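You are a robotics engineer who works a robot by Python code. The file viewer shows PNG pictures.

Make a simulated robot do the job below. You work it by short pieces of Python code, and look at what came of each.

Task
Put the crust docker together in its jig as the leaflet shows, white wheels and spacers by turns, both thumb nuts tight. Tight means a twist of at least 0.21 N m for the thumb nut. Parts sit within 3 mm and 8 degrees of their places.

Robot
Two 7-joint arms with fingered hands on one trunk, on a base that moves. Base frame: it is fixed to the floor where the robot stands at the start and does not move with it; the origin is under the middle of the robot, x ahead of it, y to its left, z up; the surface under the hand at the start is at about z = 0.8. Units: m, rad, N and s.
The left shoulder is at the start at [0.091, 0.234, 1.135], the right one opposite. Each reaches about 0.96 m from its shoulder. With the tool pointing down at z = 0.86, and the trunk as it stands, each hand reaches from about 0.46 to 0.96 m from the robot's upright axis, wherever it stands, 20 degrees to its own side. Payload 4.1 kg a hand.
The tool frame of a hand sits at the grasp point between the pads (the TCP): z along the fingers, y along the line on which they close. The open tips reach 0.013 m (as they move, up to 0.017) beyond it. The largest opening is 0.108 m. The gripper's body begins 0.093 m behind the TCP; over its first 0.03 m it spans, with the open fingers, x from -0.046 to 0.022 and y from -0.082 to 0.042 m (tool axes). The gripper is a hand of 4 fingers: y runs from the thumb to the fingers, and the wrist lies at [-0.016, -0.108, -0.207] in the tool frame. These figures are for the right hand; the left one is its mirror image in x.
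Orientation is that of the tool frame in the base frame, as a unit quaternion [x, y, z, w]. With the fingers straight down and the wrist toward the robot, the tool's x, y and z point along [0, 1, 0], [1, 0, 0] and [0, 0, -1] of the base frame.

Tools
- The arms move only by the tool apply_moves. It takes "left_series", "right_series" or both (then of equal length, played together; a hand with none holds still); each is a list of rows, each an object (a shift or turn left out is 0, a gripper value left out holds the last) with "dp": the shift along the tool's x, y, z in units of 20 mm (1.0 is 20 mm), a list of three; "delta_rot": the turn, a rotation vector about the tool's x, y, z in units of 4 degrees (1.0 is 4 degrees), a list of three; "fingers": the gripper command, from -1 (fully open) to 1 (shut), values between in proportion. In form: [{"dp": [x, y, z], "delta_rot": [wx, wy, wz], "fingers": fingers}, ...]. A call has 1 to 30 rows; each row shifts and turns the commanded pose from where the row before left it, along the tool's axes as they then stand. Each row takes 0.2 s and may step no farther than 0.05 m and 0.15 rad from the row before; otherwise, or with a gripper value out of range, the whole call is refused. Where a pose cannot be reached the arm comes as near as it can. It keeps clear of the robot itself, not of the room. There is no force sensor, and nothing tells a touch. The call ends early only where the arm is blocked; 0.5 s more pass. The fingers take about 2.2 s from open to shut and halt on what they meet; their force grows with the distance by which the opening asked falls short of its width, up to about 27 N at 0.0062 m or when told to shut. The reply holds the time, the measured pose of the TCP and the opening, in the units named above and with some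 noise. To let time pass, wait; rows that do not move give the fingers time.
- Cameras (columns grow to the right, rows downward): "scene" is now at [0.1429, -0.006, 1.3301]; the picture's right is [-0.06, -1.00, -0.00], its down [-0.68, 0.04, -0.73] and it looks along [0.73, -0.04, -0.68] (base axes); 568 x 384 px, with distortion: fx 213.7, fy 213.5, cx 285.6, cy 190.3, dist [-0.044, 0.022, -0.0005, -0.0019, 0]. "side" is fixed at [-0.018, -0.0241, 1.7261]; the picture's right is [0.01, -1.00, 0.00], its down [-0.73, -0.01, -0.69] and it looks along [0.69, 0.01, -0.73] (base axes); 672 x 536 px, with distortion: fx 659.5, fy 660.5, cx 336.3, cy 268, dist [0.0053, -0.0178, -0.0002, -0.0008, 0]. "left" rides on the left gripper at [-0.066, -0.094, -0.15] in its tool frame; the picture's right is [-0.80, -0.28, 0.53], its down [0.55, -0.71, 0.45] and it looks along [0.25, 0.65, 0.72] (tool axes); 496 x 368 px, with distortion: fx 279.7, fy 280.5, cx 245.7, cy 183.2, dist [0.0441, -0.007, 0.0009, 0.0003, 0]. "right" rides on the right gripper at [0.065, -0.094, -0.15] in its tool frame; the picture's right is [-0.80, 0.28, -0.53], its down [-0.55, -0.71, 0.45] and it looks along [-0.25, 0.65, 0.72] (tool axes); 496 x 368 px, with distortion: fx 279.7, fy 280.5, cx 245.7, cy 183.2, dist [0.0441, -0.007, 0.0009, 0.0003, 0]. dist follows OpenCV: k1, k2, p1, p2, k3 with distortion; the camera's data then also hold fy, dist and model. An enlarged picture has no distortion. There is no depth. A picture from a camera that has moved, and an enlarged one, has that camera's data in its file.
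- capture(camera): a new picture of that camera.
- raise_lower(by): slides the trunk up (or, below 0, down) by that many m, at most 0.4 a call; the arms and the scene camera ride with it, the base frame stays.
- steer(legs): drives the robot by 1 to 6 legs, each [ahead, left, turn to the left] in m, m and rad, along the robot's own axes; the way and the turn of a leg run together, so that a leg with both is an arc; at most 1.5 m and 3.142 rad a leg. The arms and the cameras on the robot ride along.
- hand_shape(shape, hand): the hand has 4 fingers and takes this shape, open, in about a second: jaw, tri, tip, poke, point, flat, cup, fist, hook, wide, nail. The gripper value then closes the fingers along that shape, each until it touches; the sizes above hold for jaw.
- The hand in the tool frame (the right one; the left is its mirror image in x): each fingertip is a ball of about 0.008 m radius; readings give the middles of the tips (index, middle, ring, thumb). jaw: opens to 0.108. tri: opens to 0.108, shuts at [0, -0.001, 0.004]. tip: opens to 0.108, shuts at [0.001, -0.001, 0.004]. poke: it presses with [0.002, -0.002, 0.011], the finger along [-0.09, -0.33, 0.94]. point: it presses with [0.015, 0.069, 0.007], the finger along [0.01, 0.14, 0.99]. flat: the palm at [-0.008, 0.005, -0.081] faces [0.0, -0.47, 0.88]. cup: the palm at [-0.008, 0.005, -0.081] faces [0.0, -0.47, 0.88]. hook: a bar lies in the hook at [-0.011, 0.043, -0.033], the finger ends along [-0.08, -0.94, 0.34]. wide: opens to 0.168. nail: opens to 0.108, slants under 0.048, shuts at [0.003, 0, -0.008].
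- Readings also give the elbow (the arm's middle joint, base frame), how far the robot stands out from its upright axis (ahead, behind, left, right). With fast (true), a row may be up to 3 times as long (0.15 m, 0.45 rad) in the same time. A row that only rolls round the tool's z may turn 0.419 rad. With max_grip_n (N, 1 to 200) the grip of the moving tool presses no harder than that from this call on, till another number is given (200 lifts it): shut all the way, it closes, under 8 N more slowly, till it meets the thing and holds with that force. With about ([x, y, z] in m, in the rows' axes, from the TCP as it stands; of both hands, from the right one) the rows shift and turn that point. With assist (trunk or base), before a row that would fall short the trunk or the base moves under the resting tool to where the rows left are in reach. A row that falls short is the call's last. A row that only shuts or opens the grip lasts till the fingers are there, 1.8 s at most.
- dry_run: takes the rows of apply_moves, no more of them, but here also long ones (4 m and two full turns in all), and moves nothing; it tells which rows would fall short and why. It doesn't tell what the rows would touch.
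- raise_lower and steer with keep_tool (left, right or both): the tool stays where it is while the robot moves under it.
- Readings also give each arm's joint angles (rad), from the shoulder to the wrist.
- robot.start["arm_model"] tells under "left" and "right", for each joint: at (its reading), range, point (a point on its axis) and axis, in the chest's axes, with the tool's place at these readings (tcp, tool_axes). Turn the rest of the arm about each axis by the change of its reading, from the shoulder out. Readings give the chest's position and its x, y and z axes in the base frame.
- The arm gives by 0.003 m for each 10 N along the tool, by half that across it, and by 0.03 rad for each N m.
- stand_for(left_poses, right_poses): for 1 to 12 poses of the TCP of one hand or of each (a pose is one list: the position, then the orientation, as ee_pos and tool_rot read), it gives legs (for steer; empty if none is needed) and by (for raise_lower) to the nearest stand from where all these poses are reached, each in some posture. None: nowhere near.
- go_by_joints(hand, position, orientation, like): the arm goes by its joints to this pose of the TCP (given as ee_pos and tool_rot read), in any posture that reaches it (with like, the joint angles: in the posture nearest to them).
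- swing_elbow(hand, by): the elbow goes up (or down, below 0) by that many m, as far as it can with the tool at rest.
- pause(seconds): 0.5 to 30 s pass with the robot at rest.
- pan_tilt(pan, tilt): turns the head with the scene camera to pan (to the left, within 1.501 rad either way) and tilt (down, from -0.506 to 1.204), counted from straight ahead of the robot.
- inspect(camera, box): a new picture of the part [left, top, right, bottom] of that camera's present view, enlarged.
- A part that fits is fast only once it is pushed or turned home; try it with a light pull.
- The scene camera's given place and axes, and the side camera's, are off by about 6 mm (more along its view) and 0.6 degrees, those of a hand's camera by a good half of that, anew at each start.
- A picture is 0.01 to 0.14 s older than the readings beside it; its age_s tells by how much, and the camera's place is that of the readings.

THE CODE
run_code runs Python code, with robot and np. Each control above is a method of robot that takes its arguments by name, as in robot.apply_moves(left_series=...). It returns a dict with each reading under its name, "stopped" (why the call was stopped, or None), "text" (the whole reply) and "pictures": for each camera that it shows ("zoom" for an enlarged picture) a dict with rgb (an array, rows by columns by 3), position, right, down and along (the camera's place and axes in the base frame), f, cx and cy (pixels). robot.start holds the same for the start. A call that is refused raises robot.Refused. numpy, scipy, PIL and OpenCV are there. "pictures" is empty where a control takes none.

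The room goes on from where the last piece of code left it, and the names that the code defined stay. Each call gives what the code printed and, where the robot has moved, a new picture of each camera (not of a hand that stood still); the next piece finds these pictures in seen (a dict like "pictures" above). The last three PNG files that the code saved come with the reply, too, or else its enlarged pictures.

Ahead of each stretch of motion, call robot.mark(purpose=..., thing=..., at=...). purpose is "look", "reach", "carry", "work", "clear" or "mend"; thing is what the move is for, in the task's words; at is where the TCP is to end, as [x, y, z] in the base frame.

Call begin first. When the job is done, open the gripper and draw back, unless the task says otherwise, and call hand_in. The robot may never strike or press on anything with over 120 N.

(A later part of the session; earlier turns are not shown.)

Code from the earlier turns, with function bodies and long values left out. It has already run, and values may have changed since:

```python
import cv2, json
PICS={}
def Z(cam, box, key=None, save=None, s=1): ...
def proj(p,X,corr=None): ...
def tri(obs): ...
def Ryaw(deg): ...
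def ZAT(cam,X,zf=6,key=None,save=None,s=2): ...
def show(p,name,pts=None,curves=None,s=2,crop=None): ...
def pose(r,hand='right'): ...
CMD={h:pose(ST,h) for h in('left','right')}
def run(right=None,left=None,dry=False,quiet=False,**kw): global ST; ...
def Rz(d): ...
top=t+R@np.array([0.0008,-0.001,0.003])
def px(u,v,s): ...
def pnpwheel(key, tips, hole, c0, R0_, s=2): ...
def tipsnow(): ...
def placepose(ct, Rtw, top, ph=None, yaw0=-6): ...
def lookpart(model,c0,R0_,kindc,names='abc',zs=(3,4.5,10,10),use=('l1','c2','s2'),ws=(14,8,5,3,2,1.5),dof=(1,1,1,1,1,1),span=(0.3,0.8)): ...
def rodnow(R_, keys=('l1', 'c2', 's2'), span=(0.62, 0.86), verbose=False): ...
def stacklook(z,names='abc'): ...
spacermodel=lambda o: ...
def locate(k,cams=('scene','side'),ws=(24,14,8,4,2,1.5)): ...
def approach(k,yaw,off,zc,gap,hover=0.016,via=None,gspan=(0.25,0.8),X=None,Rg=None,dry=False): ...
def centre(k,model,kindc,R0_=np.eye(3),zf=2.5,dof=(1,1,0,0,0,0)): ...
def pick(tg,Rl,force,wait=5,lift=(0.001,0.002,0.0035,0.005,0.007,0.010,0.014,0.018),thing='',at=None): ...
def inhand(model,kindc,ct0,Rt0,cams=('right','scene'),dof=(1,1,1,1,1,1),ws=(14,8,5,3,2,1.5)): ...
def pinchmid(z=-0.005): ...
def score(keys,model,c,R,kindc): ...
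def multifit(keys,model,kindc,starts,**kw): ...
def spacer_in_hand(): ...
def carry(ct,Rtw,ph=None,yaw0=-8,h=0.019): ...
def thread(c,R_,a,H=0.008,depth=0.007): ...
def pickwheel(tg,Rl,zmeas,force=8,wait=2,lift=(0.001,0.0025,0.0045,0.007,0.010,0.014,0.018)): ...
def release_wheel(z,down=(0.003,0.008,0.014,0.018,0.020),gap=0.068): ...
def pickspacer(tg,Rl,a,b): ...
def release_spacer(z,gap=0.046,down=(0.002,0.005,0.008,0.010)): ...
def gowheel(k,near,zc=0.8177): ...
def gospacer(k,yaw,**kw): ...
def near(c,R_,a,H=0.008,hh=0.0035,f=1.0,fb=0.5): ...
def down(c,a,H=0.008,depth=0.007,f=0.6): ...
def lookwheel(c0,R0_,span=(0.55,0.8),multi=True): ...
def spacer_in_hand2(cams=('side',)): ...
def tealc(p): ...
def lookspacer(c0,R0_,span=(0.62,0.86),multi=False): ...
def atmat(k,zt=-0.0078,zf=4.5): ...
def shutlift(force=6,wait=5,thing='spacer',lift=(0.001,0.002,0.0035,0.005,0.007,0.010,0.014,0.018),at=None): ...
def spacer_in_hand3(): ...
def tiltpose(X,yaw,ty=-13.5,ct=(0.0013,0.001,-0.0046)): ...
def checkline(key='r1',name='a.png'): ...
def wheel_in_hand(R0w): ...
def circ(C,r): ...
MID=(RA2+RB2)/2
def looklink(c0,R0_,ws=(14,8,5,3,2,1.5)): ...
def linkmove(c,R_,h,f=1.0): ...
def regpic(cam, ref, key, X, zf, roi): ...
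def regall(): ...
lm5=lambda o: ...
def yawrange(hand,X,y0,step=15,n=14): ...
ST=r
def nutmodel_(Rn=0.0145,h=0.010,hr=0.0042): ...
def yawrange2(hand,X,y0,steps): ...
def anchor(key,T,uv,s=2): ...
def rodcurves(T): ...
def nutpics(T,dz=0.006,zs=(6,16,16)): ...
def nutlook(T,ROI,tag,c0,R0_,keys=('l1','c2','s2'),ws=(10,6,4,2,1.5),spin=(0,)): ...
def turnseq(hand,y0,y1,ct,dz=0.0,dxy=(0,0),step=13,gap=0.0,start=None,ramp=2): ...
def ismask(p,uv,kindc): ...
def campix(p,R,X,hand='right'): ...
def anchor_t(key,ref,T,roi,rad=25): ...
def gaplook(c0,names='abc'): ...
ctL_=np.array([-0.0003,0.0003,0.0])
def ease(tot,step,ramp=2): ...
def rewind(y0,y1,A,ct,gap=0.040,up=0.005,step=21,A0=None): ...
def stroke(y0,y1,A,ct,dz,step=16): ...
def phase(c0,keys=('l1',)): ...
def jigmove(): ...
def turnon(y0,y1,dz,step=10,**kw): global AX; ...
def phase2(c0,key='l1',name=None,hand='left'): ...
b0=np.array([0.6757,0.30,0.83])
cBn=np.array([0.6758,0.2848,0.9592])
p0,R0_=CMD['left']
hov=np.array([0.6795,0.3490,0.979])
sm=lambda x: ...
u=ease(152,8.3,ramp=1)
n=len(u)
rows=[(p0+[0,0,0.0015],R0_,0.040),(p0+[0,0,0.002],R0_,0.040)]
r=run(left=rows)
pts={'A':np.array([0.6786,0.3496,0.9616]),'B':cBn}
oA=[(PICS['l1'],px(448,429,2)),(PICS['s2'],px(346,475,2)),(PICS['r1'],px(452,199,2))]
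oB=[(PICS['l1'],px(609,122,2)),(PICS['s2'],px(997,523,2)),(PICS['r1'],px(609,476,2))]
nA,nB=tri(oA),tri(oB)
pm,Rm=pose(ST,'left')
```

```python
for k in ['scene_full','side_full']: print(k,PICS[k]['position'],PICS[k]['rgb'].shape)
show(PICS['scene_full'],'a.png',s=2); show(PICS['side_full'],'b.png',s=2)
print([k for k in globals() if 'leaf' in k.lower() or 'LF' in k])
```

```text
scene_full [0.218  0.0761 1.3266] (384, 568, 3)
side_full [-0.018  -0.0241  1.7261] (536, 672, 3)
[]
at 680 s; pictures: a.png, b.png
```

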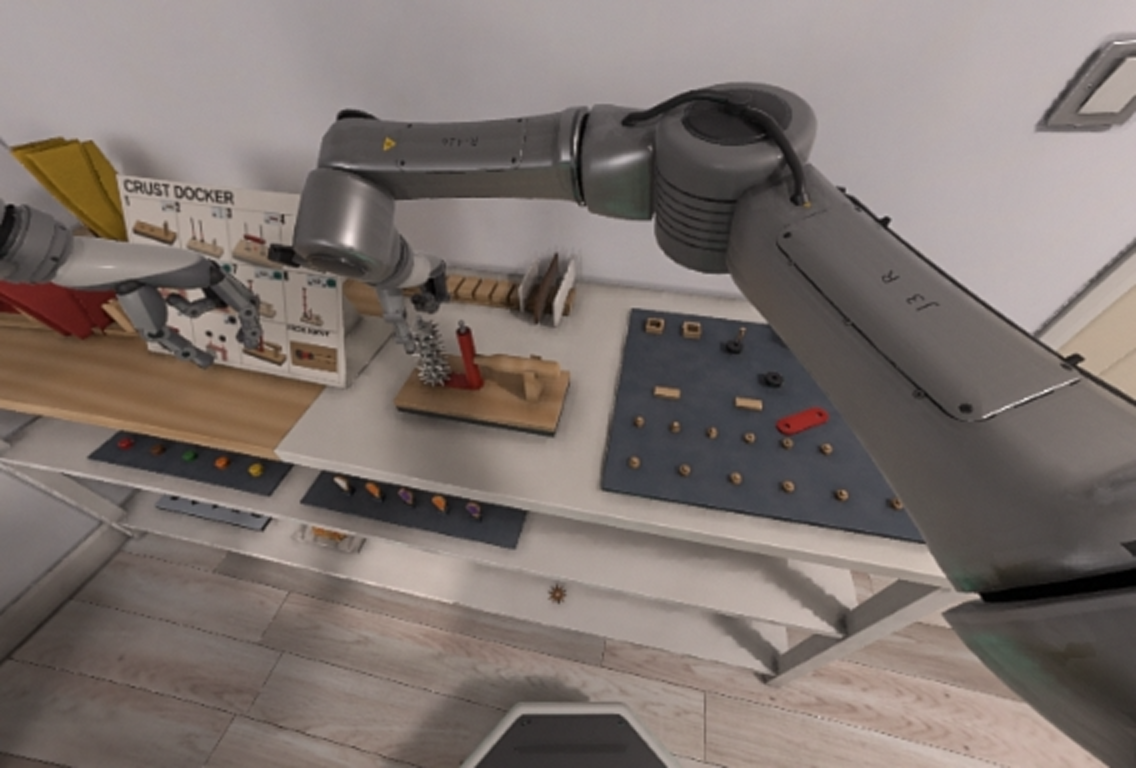

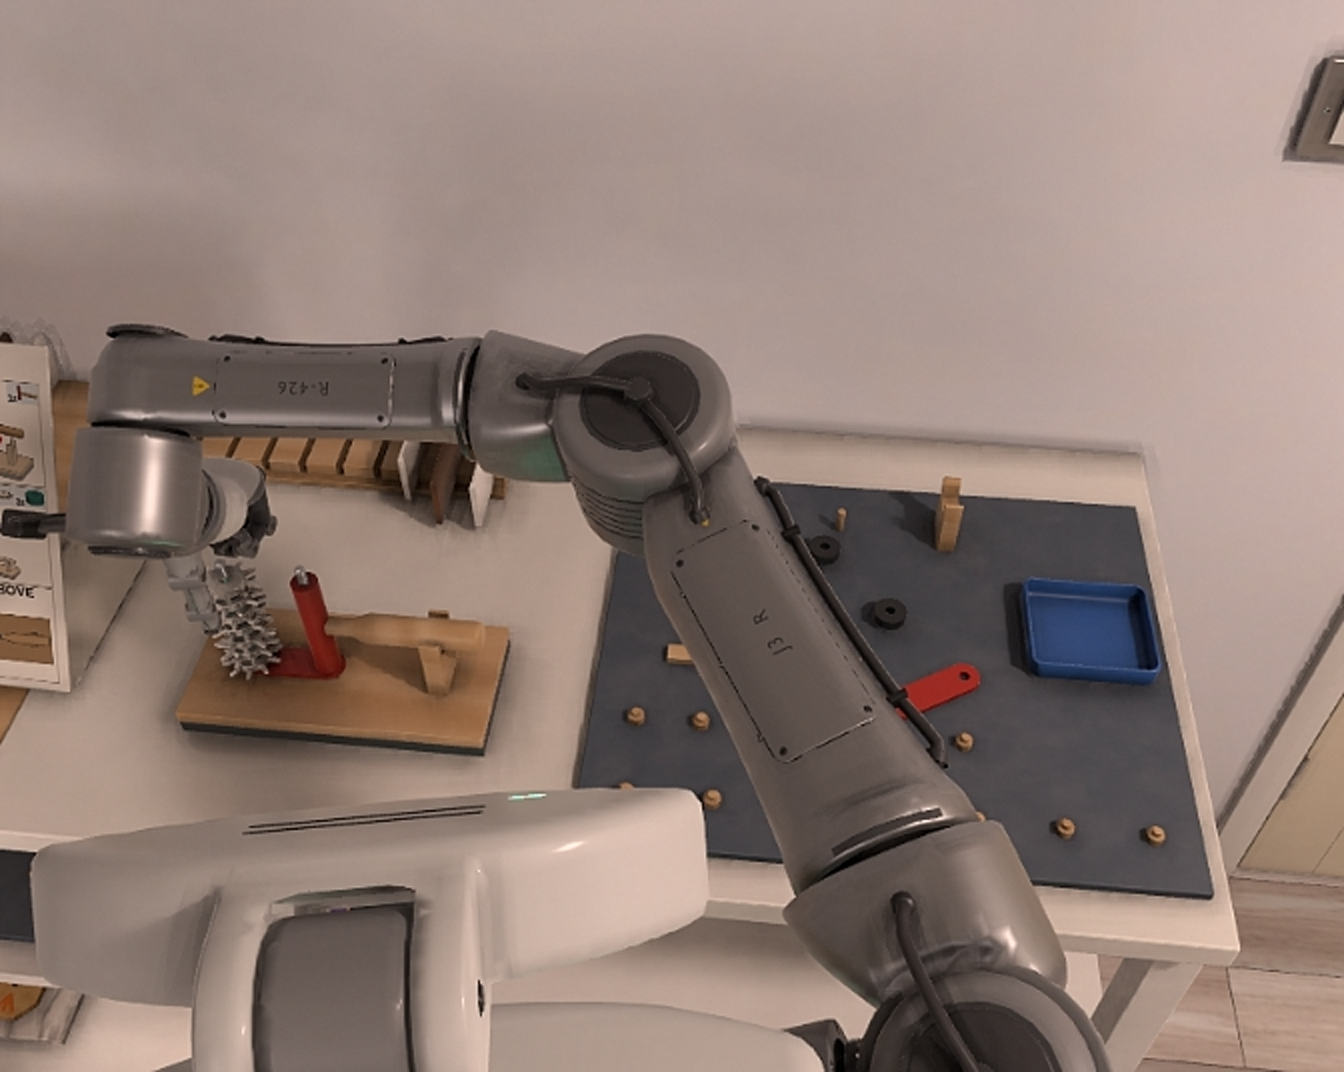

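```python
ps=PICS['side_full']; pc=PICS['scene_full']
bot=tri([(ps,px(70,692,2)),(pc,px(346,387,2))]); print('bottom',bot)
# top right corner: side ray, scene picture taken just before this move had it at (167,96)
top=tri([(ps,px(48,347,2)),(pc,np.array([167.0,97.5]))]); print('top',top, np.hypot(*(top[:2]-nA[:2])))
print(ST['left_elbow'] if 'left_elbow' in ST else [k for k in ST if 'elb' in k])
Z('right',[0,0,496,368],'tmp'); show(PICS['tmp'],'a.png',{'top':top,'bot':bot})
```

```text
Traceback (most recent call last):
  File "code335", line 2, in <module>
    bot=tri([(ps,px(70,692,2)),(pc,px(346,387,2))]); print('bottom',bot)
  File "code10", line 24, in tri
    o,d=ray(p,uv); M=np.eye(3)-np.outer(d,d); A+=M; b+=M@o
        ~~~^^^^^^
  File "code10", line 18, in ray
    o,R=camframe(p); d=R@np.array([(uv[0]-p['cx'])/p['f'],(uv[1]-p['cy'])/p['f'],1.]); return o,d/np.linalg.norm(d)
        ~~~~~~~~^^^
  File "code22", line 6, in camframe
    c=CORR[p['cam']]+STC.get(stid(p),0) if corr is None else corr
           ~^^^^^^^
KeyError: 'cam'
at 680 s; pictures: none, as the robot has not moved
```

```python
ps=dict(PICS['side_full'],cam='side'); pc=dict(PICS['scene_full'],cam='scene')
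def und(uv):
    K=np.array([[213.7,0,285.6],[0,213.5,190.3],[0,0,1]]); q=cv2.undistortPoints(np.array([[uv]],float),K,np.array([-0.044,0.022,-0.0005,-0.0019,0]))[0,0]
    return np.array([q[0]*pc['f']+pc['cx'],q[1]*pc['f']+pc['cy']])
bot=tri([(ps,px(70,692,2)),(pc,und(px(346,387,2)))]); print('bottom',bot)
top=tri([(ps,px(48,347,2)),(pc,und([167.0,97.5]))]); print('top',top, np.hypot(*(top[:2]-nA[:2])))
print([(k,ST[k]) for k in ST if 'elb' in k])
Z('right',[0,0,496,368],'tmp'); show(PICS['tmp'],'a.png',{'top':top,'bot':bot})
```

```text
bottom [0.6631 0.5115 0.804 ]
top [0.7911 0.4822 1.079 ] 0.17387314862826098
[('left_elbow', [0.3353, 0.5808, 1.3226]), ('right_elbow', [0.5091, -0.3706, 1.239])]
at 680 s; pictures: a.png
```

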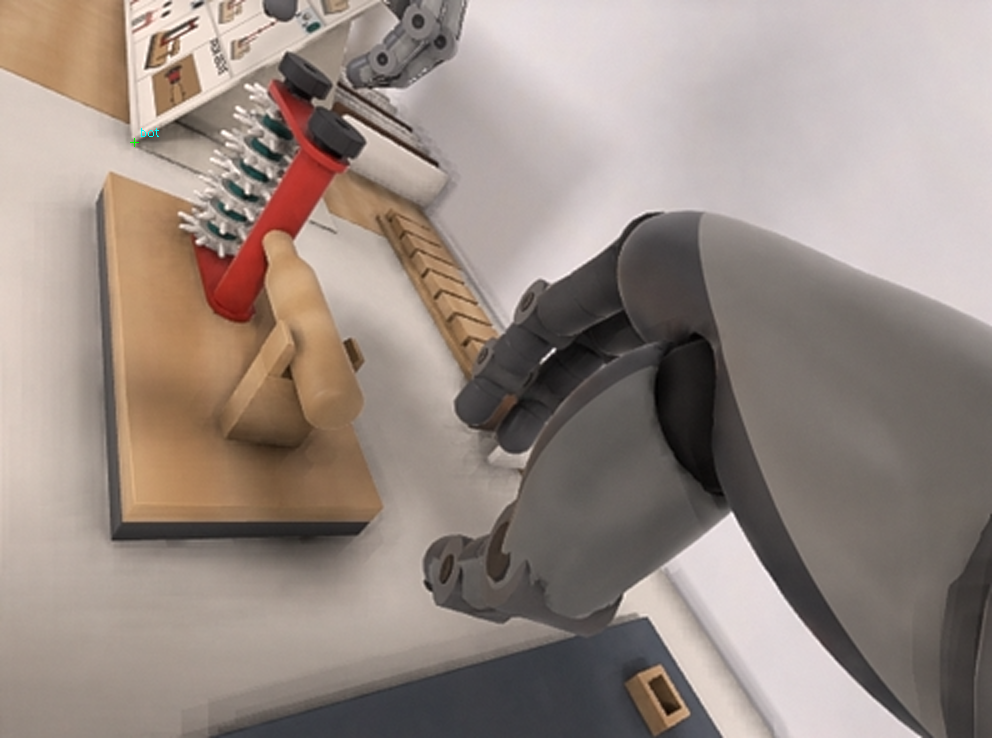

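```python
AX=np.array([0.6810,0.3484,0.9584]); R=Ryaw(-40); g=AX-R@ctL_
robot.mark(purpose='reach',thing='thumb nut on the wheel rod',at=[float(a) for a in g])
p0=CMD['left'][0]
rows=[(p0+(g-p0)*np.array([min(1,2*f),min(1,2*f),f]),R,0.040) for f in (0.25,0.62,0.9,1.0)]+[(g,R,0.0)]
r=run(left=rows,max_grip_n=10); print(r['left_fingertips'])
ZAT('right',[MID],5,'r1'); ZAT('left',[nA],3,'l1'); phase2(nA,name='b.png')
show(PICS['r1'],'a.png',{'A':nA,'B':nB})
```

```text
left t 682.2 pos [0.6807 0.349  0.9596] err mm [-0.3  0.2  1.2] rot err [-0.3   0.11  0.16] yaw -39.8 gap 0.0235 q [1.993, 1.241, -2.302, 1.738, -0.634, 0.396, 2.485] 
[[-0.0092, 0.0186, 0.004], [0.0085, 0.0173, 0.0039], [0.0266, -0.0067, -0.0606], [0.0008, -0.0223, 0.003]]
phase 3.3 (peak 0, contrast 0.005) in hand 13.1 in tool [-1.3  0.4 -0.5]
at 682 s; pictures: scene, left, side, b.png, a.png
```

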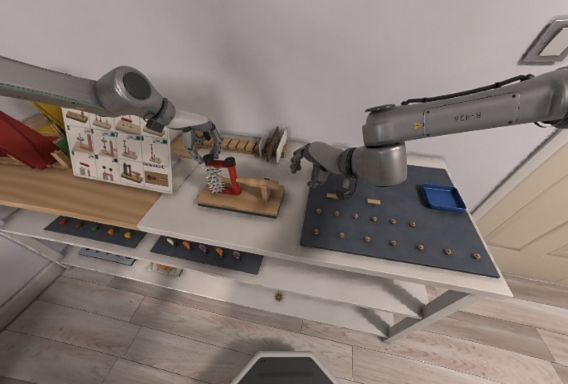

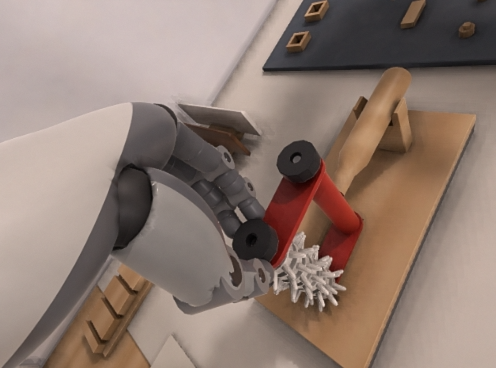

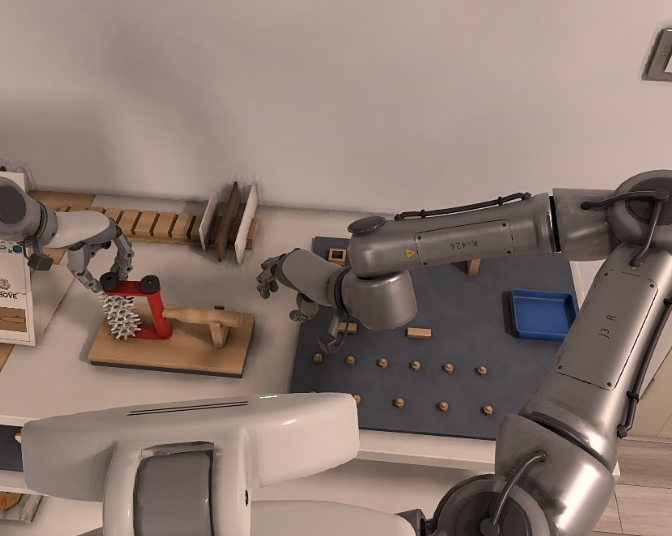

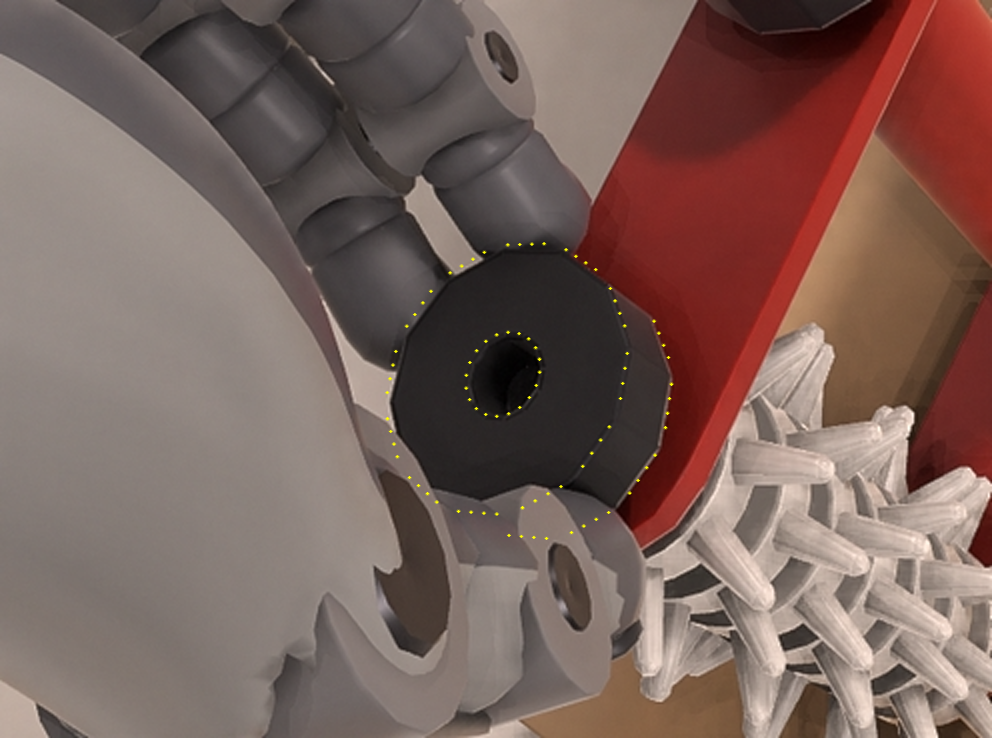

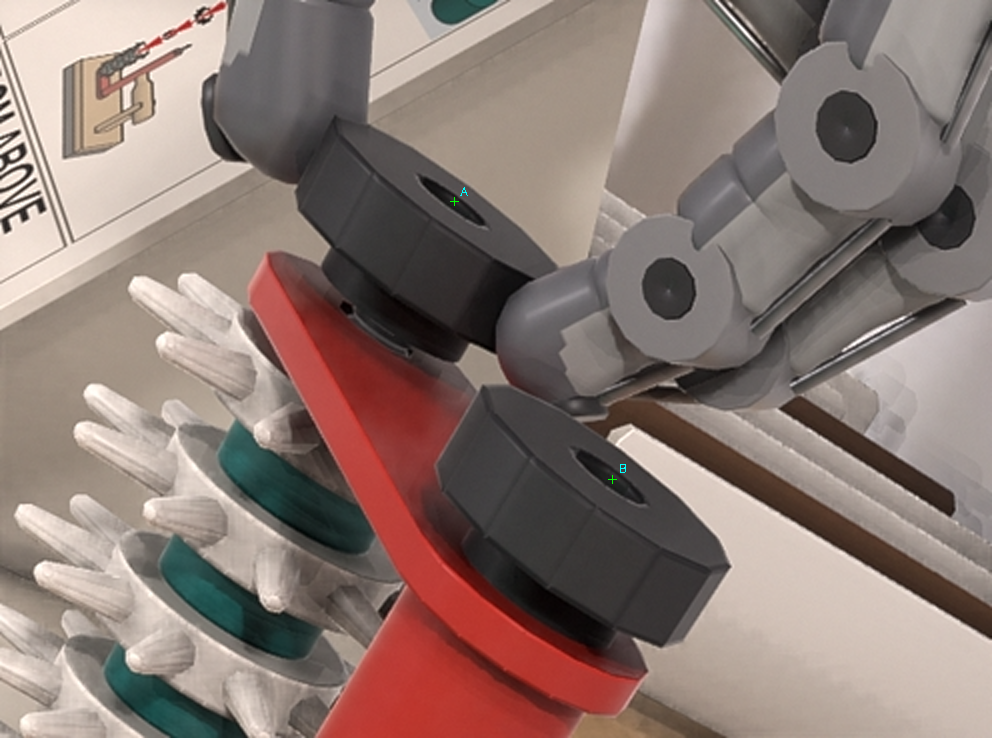

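```python
ctL_=np.array([-0.0006,-0.0004,0]); AX=CMD['left'][0]+CMD['left'][1]@ctL_; print(AX)
robot.mark(purpose='work',thing='thumb nut on the wheel rod',at=[float(a) for a in AX+[0,0,-0.0012]])
r=turnon(-40,-387,-0.0012,step=16)
def lookA():
    ZAT('right',[MID],5,'r1'); c=np.array([nA[0],nA[1],AX[2]+0.0017]); ZAT('left',[c],3,'l1'); phase2(c,name='b.png')
    show(PICS['r1'],'a.png',{'A':nA,'B':nB})
lookA()
```

```text
[0.6803 0.3486 0.9584]
left t 687.5 pos [0.6806 0.3495 0.958 ] err mm [-0.3  0.5  0.8] rot err [0.   0.   0.09] yaw -26.9 gap 0.0223 q [1.712, 1.312, -1.77, 1.742, -1.368, 0.641, -2.998] 
[[-0.01, 0.0181, 0.0047], [0.0093, 0.0157, 0.0038], [0.0267, -0.0049, -0.0712], [0.0008, -0.0204, 0.0019]]
phase 22.0 (peak 22, contrast 0.007) in hand 18.9 in tool [-2.2 -0.2 -0.9]
at 687 s; pictures: scene, left, side, b.png, a.png
```

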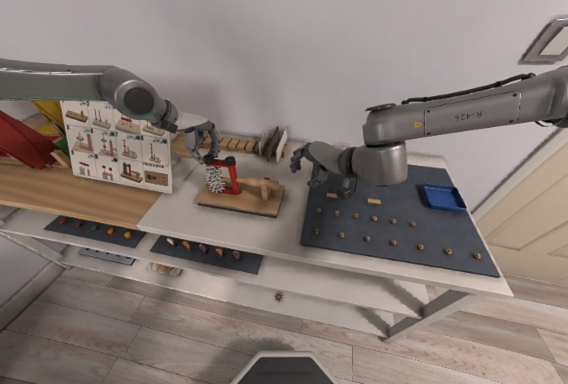

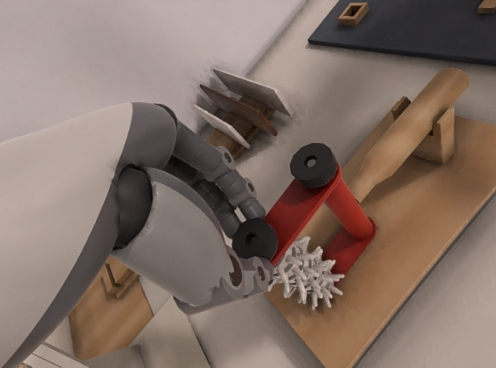

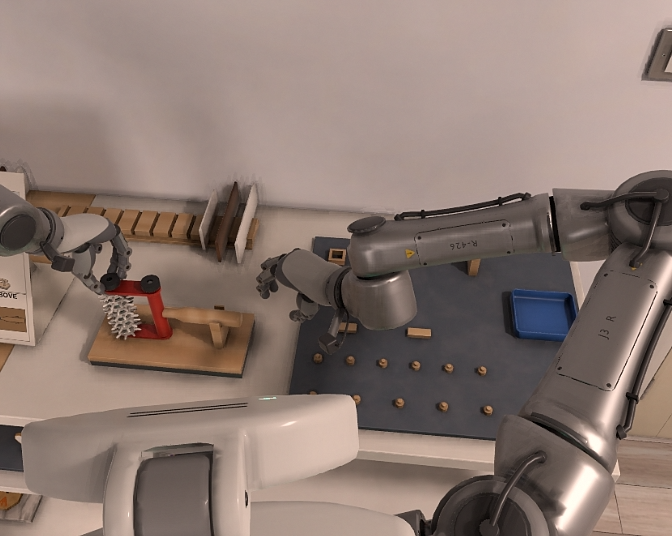

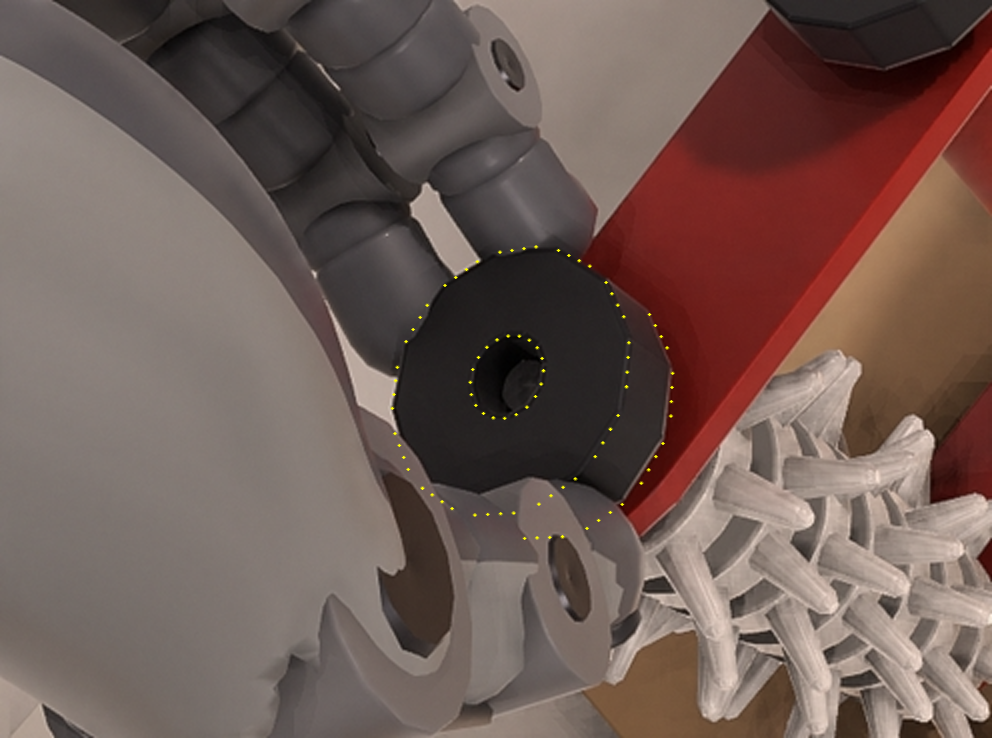

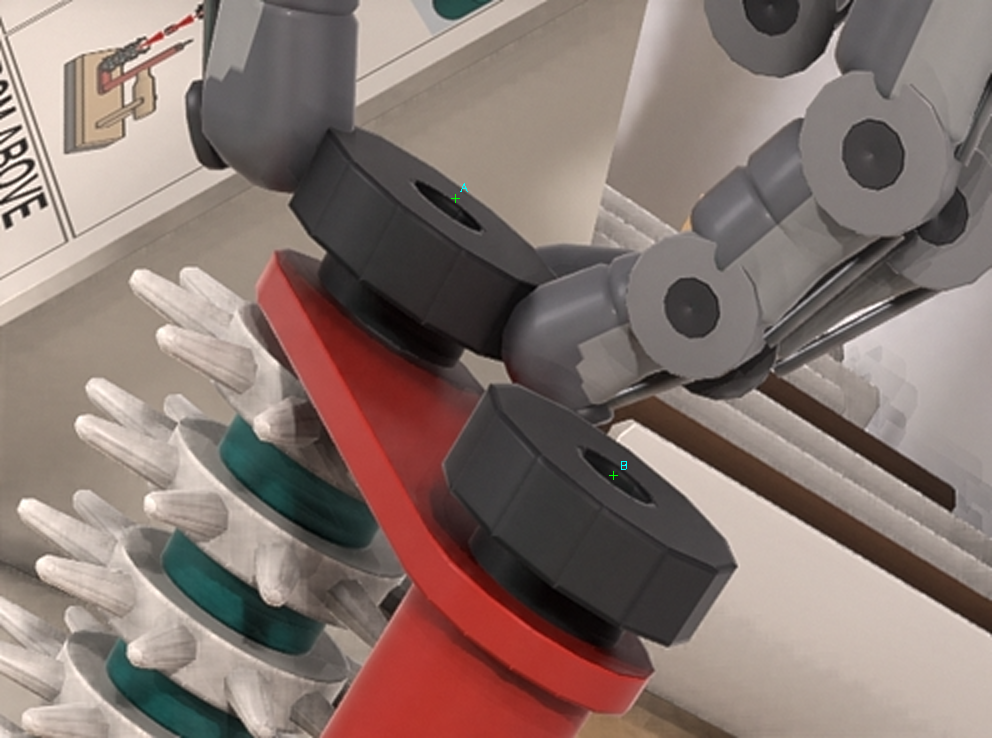

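```python
PICS['r1A1']=PICS['r1']
robot.mark(purpose='work',thing='thumb nut on the wheel rod',at=[float(a) for a in AX+[0,0,-0.001]])
rows=rewind(-387,-40,AX,ctL_)+stroke(-40,-387,AX,ctL_,-0.0010)
r=run(left=rows); AX=AX+[0,0,-0.0010]; print(r['left_fingertips'])
lookA()
```

```text
left t 699.6 pos [0.6811 0.3499 0.9575] err mm [0.2 0.9 1.3] rot err [ 0.02 -0.26  0.09] yaw -26.9 gap 0.0218 q [1.721, 1.314, -1.784, 1.747, -1.372, 0.632, -2.995] 
[[-0.0103, 0.0186, 0.0043], [0.0093, 0.0171, 0.003], [0.0267, -0.0049, -0.0712], [0.0007, -0.0206, 0.0027]]
phase 22.7 (peak 24, contrast 0.011) in hand 19.6 in tool [-4.4 -0.6 -0.4]
at 700 s; pictures: scene, side, b.png, a.png
```

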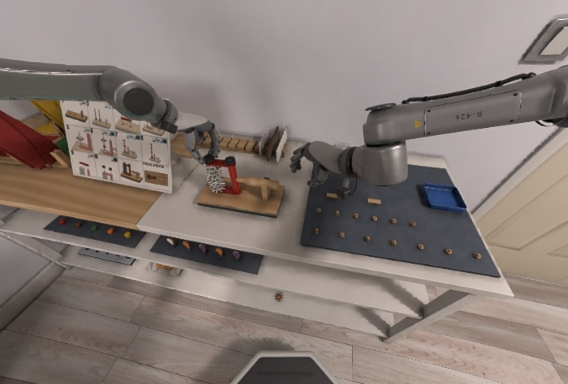

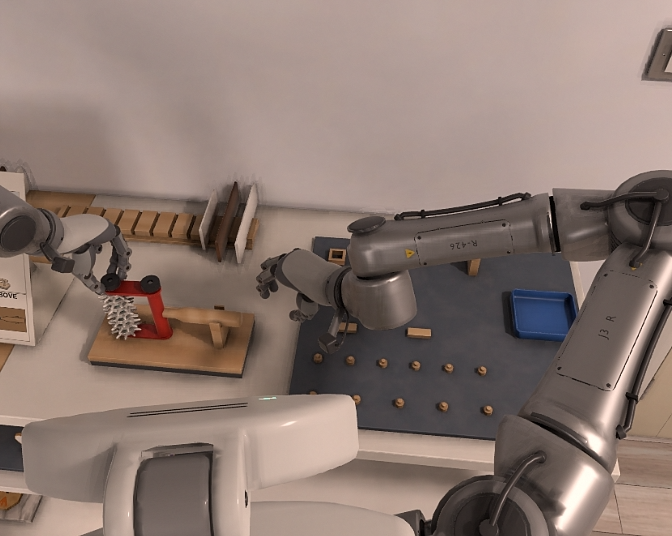

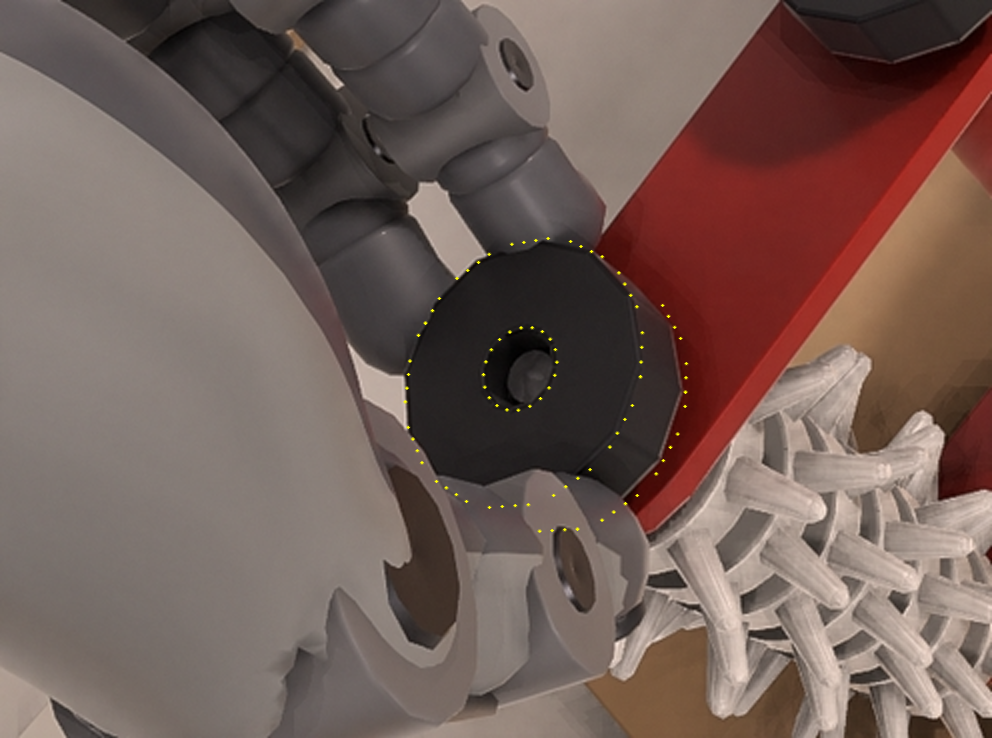

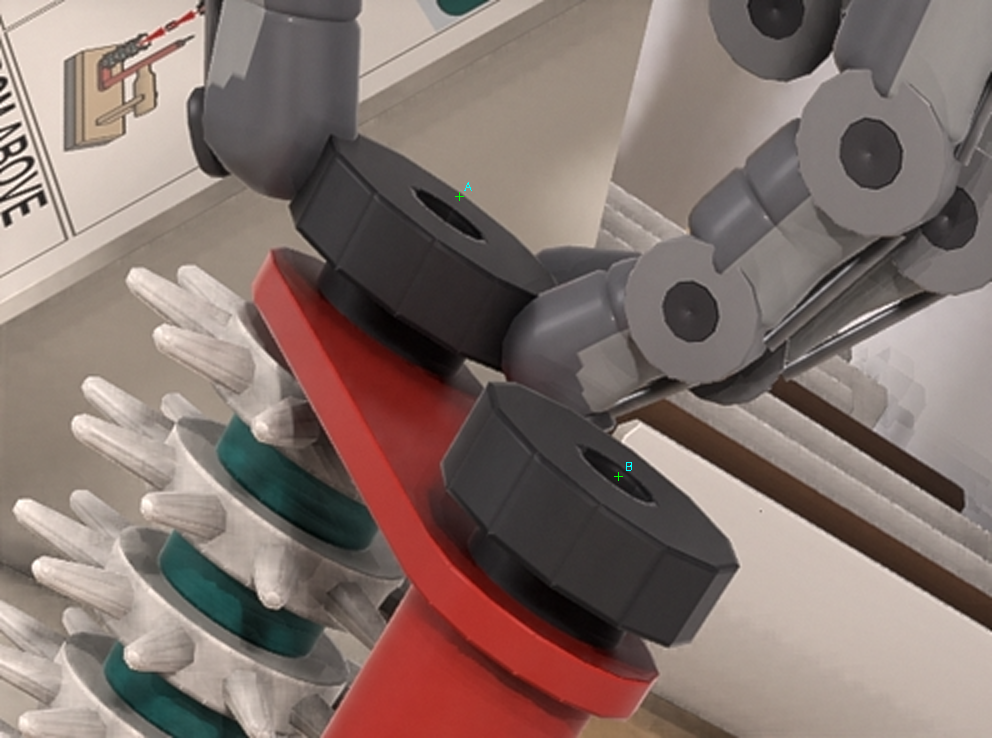

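```python
PICS['r1A2']=PICS['r1']
robot.mark(purpose='work',thing='thumb nut on the wheel rod',at=[float(a) for a in AX+[0,0,-0.0003]])
rows=rewind(-387,-90,AX,ctL_)+stroke(-90,-195,AX,ctL_,-0.0003,step=14)
r=run(left=rows); AX=AX+[0,0,-0.0003]; print(r['left_fingertips'])
lookA(); PICS['r1A3']=PICS['r1']
```

```text
left t 708.4 pos [0.6792 0.3476 0.9575] err mm [-0.5 -0.5  1.6] rot err [-0.23  0.11  0.05] yaw 165.0 gap 0.022 q [1.773, 0.731, -1.95, 0.998, -0.934, 1.932, 0.075] 
[[-0.0098, 0.0176, 0.0041], [0.0092, 0.0168, 0.0038], [0.0261, -0.0044, -0.0699], [0.0008, -0.021, 0.003]]
phase 0.1 (peak 2, contrast 0.007) in hand 15.1 in tool [-0.3  0.1 -0.1]
at 708 s; pictures: scene, left, side, b.png, a.png
```

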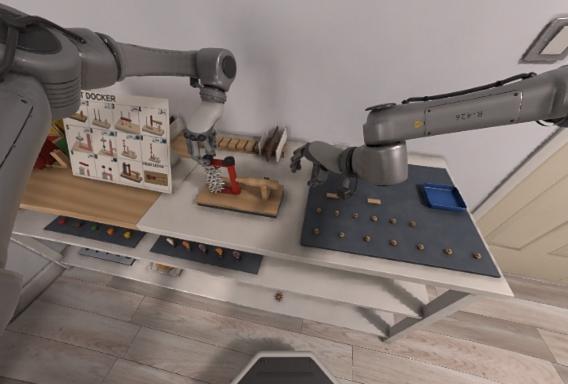

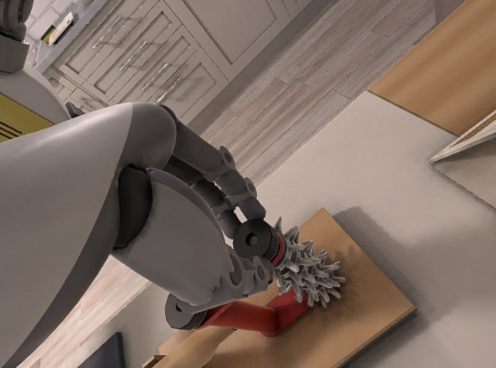

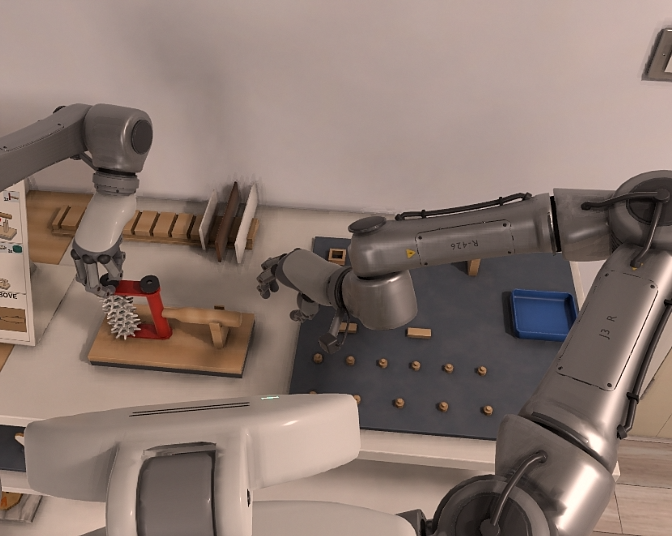

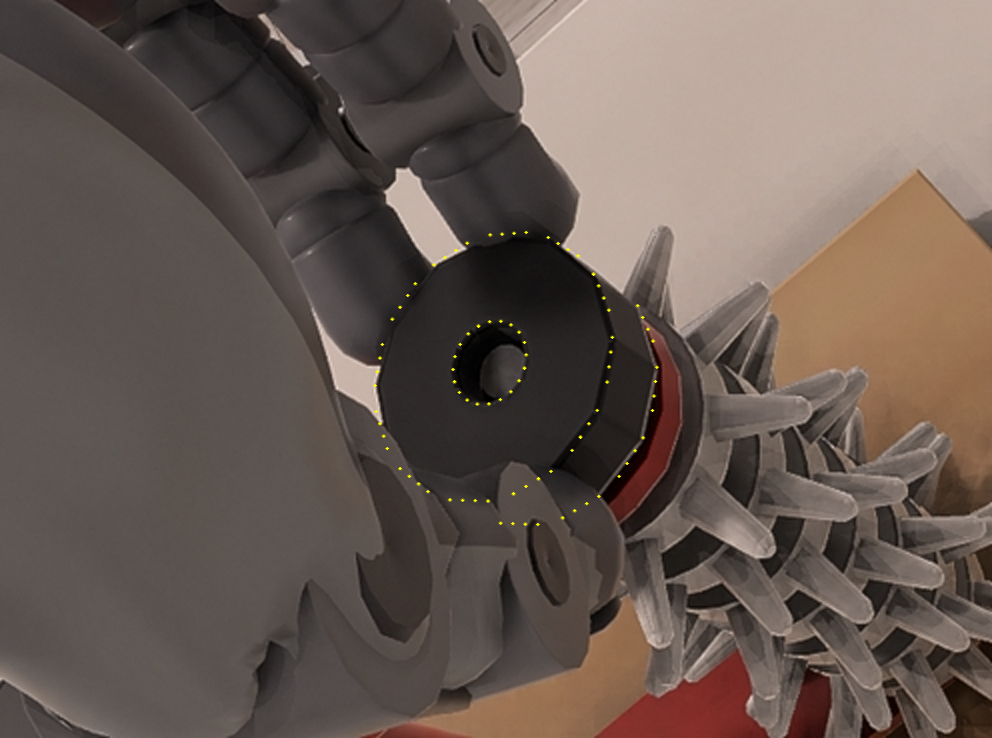

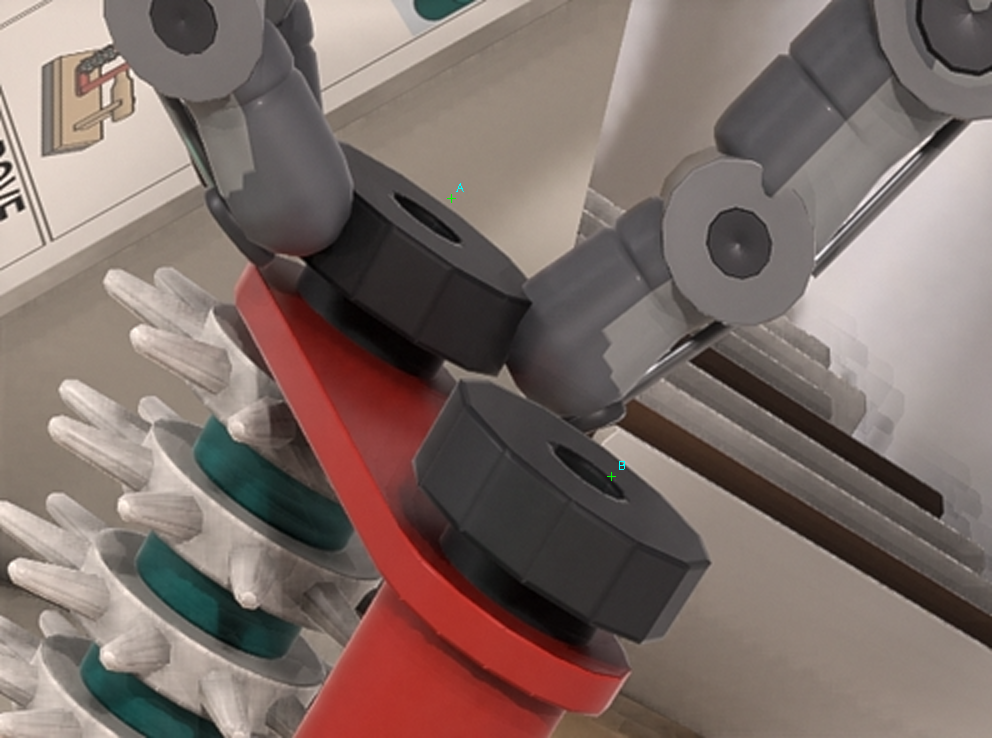

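```python
r=turnon(-195,-295,-0.0002,step=14)
lookA(); PICS['r1A4']=PICS['r1']
```

```text
left t 710.8 pos [0.6815 0.3485 0.9574] err mm [ 1.6 -0.7  1.7] rot err [-0.31  0.19  0.18] yaw 65.2 gap 0.0221 q [1.958, 0.927, -1.932, 1.679, -1.689, 1.459, -1.044] 
[[-0.0098, 0.0176, 0.0041], [0.0092, 0.0168, 0.0038], [0.0261, -0.0044, -0.0699], [0.0008, -0.021, 0.003]]
phase 14.4 (peak 16, contrast 0.013) in hand 9.3 in tool [ 0.9 -0.3  0. ]
at 711 s; pictures: scene, left, side, b.png, a.png
```

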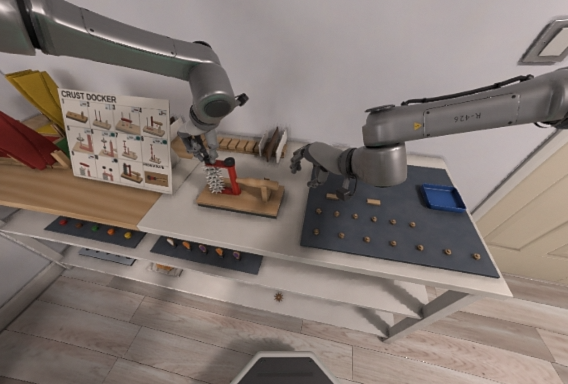

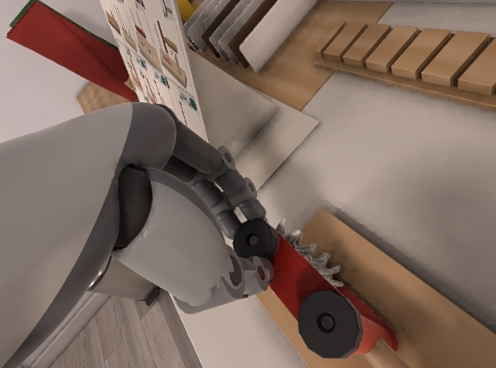

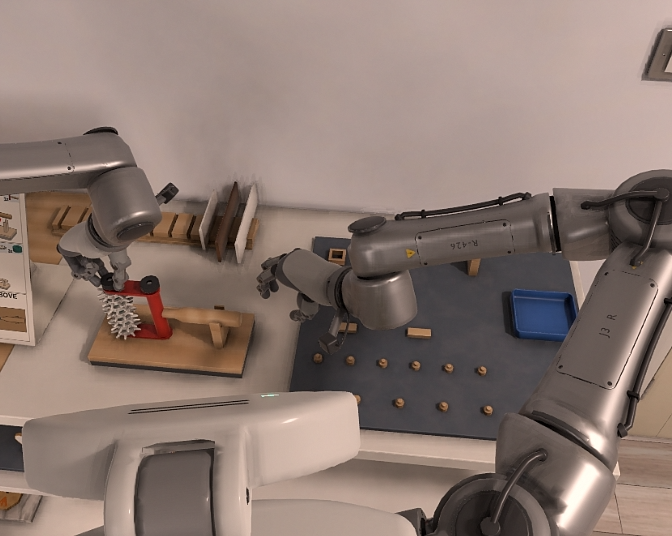

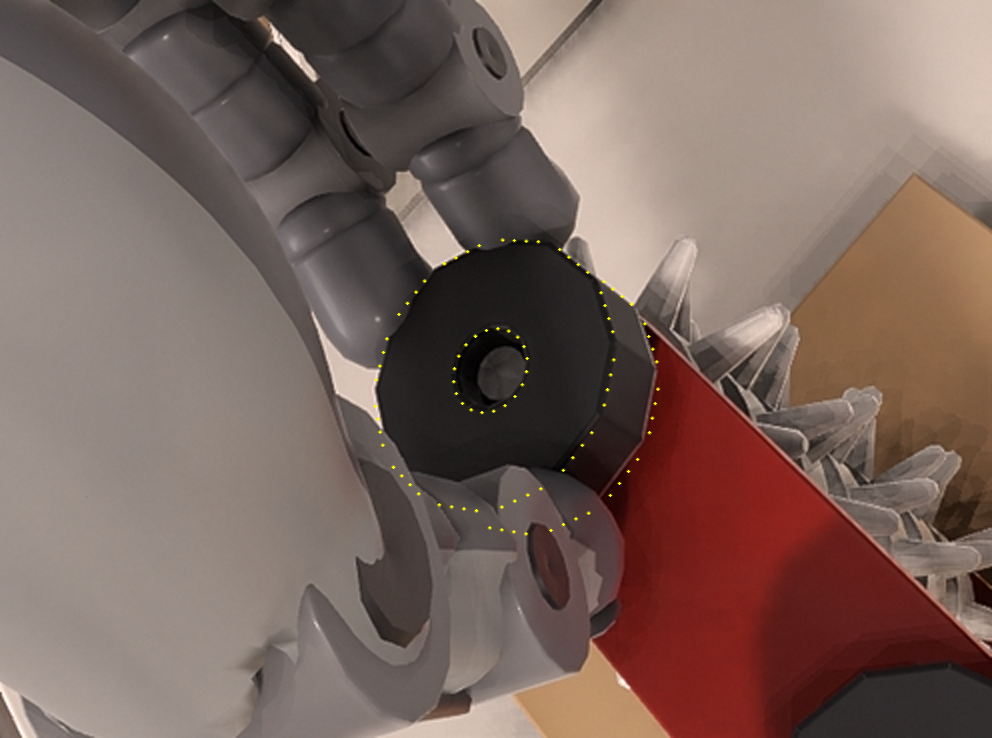

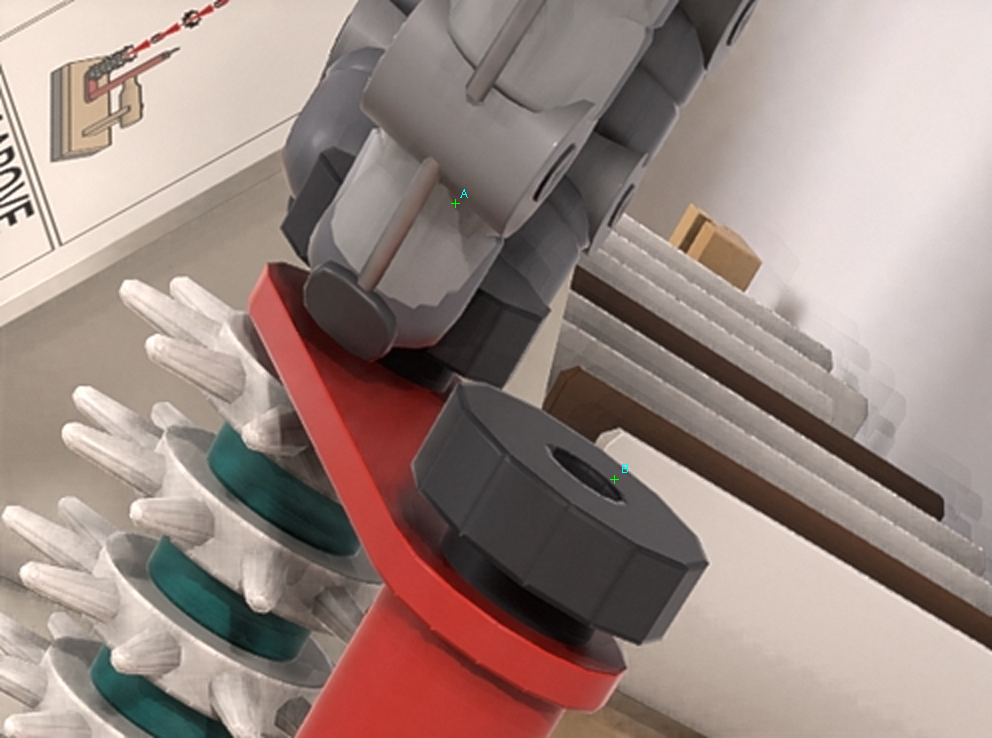

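```python
PICS['l1A4']=PICS['l1']
r=turnon(-295,-382,-0.0001,step=14)
lookA(); PICS['r1A5']=PICS['r1']; PICS['l1A5']=PICS['l1']
```

```text
left t 713.7 pos [0.6818 0.3487 0.9574] err mm [ 0.9 -0.3  1.8] rot err [-0.32  0.06  0.4 ] yaw -21.6 gap 0.0227 q [1.792, 1.302, -1.861, 1.766, -1.44, 0.616, -2.826] 
[[-0.0098, 0.0181, 0.0039], [0.0093, 0.0162, 0.0041], [0.0261, -0.0044, -0.0699], [0.0009, -0.0202, 0.0034]]
phase 22.6 (peak 20, contrast 0.010) in hand 14.2 in tool [-0.2 -1.5  0.1]
at 714 s; pictures: scene, left, side, b.png, a.png
```

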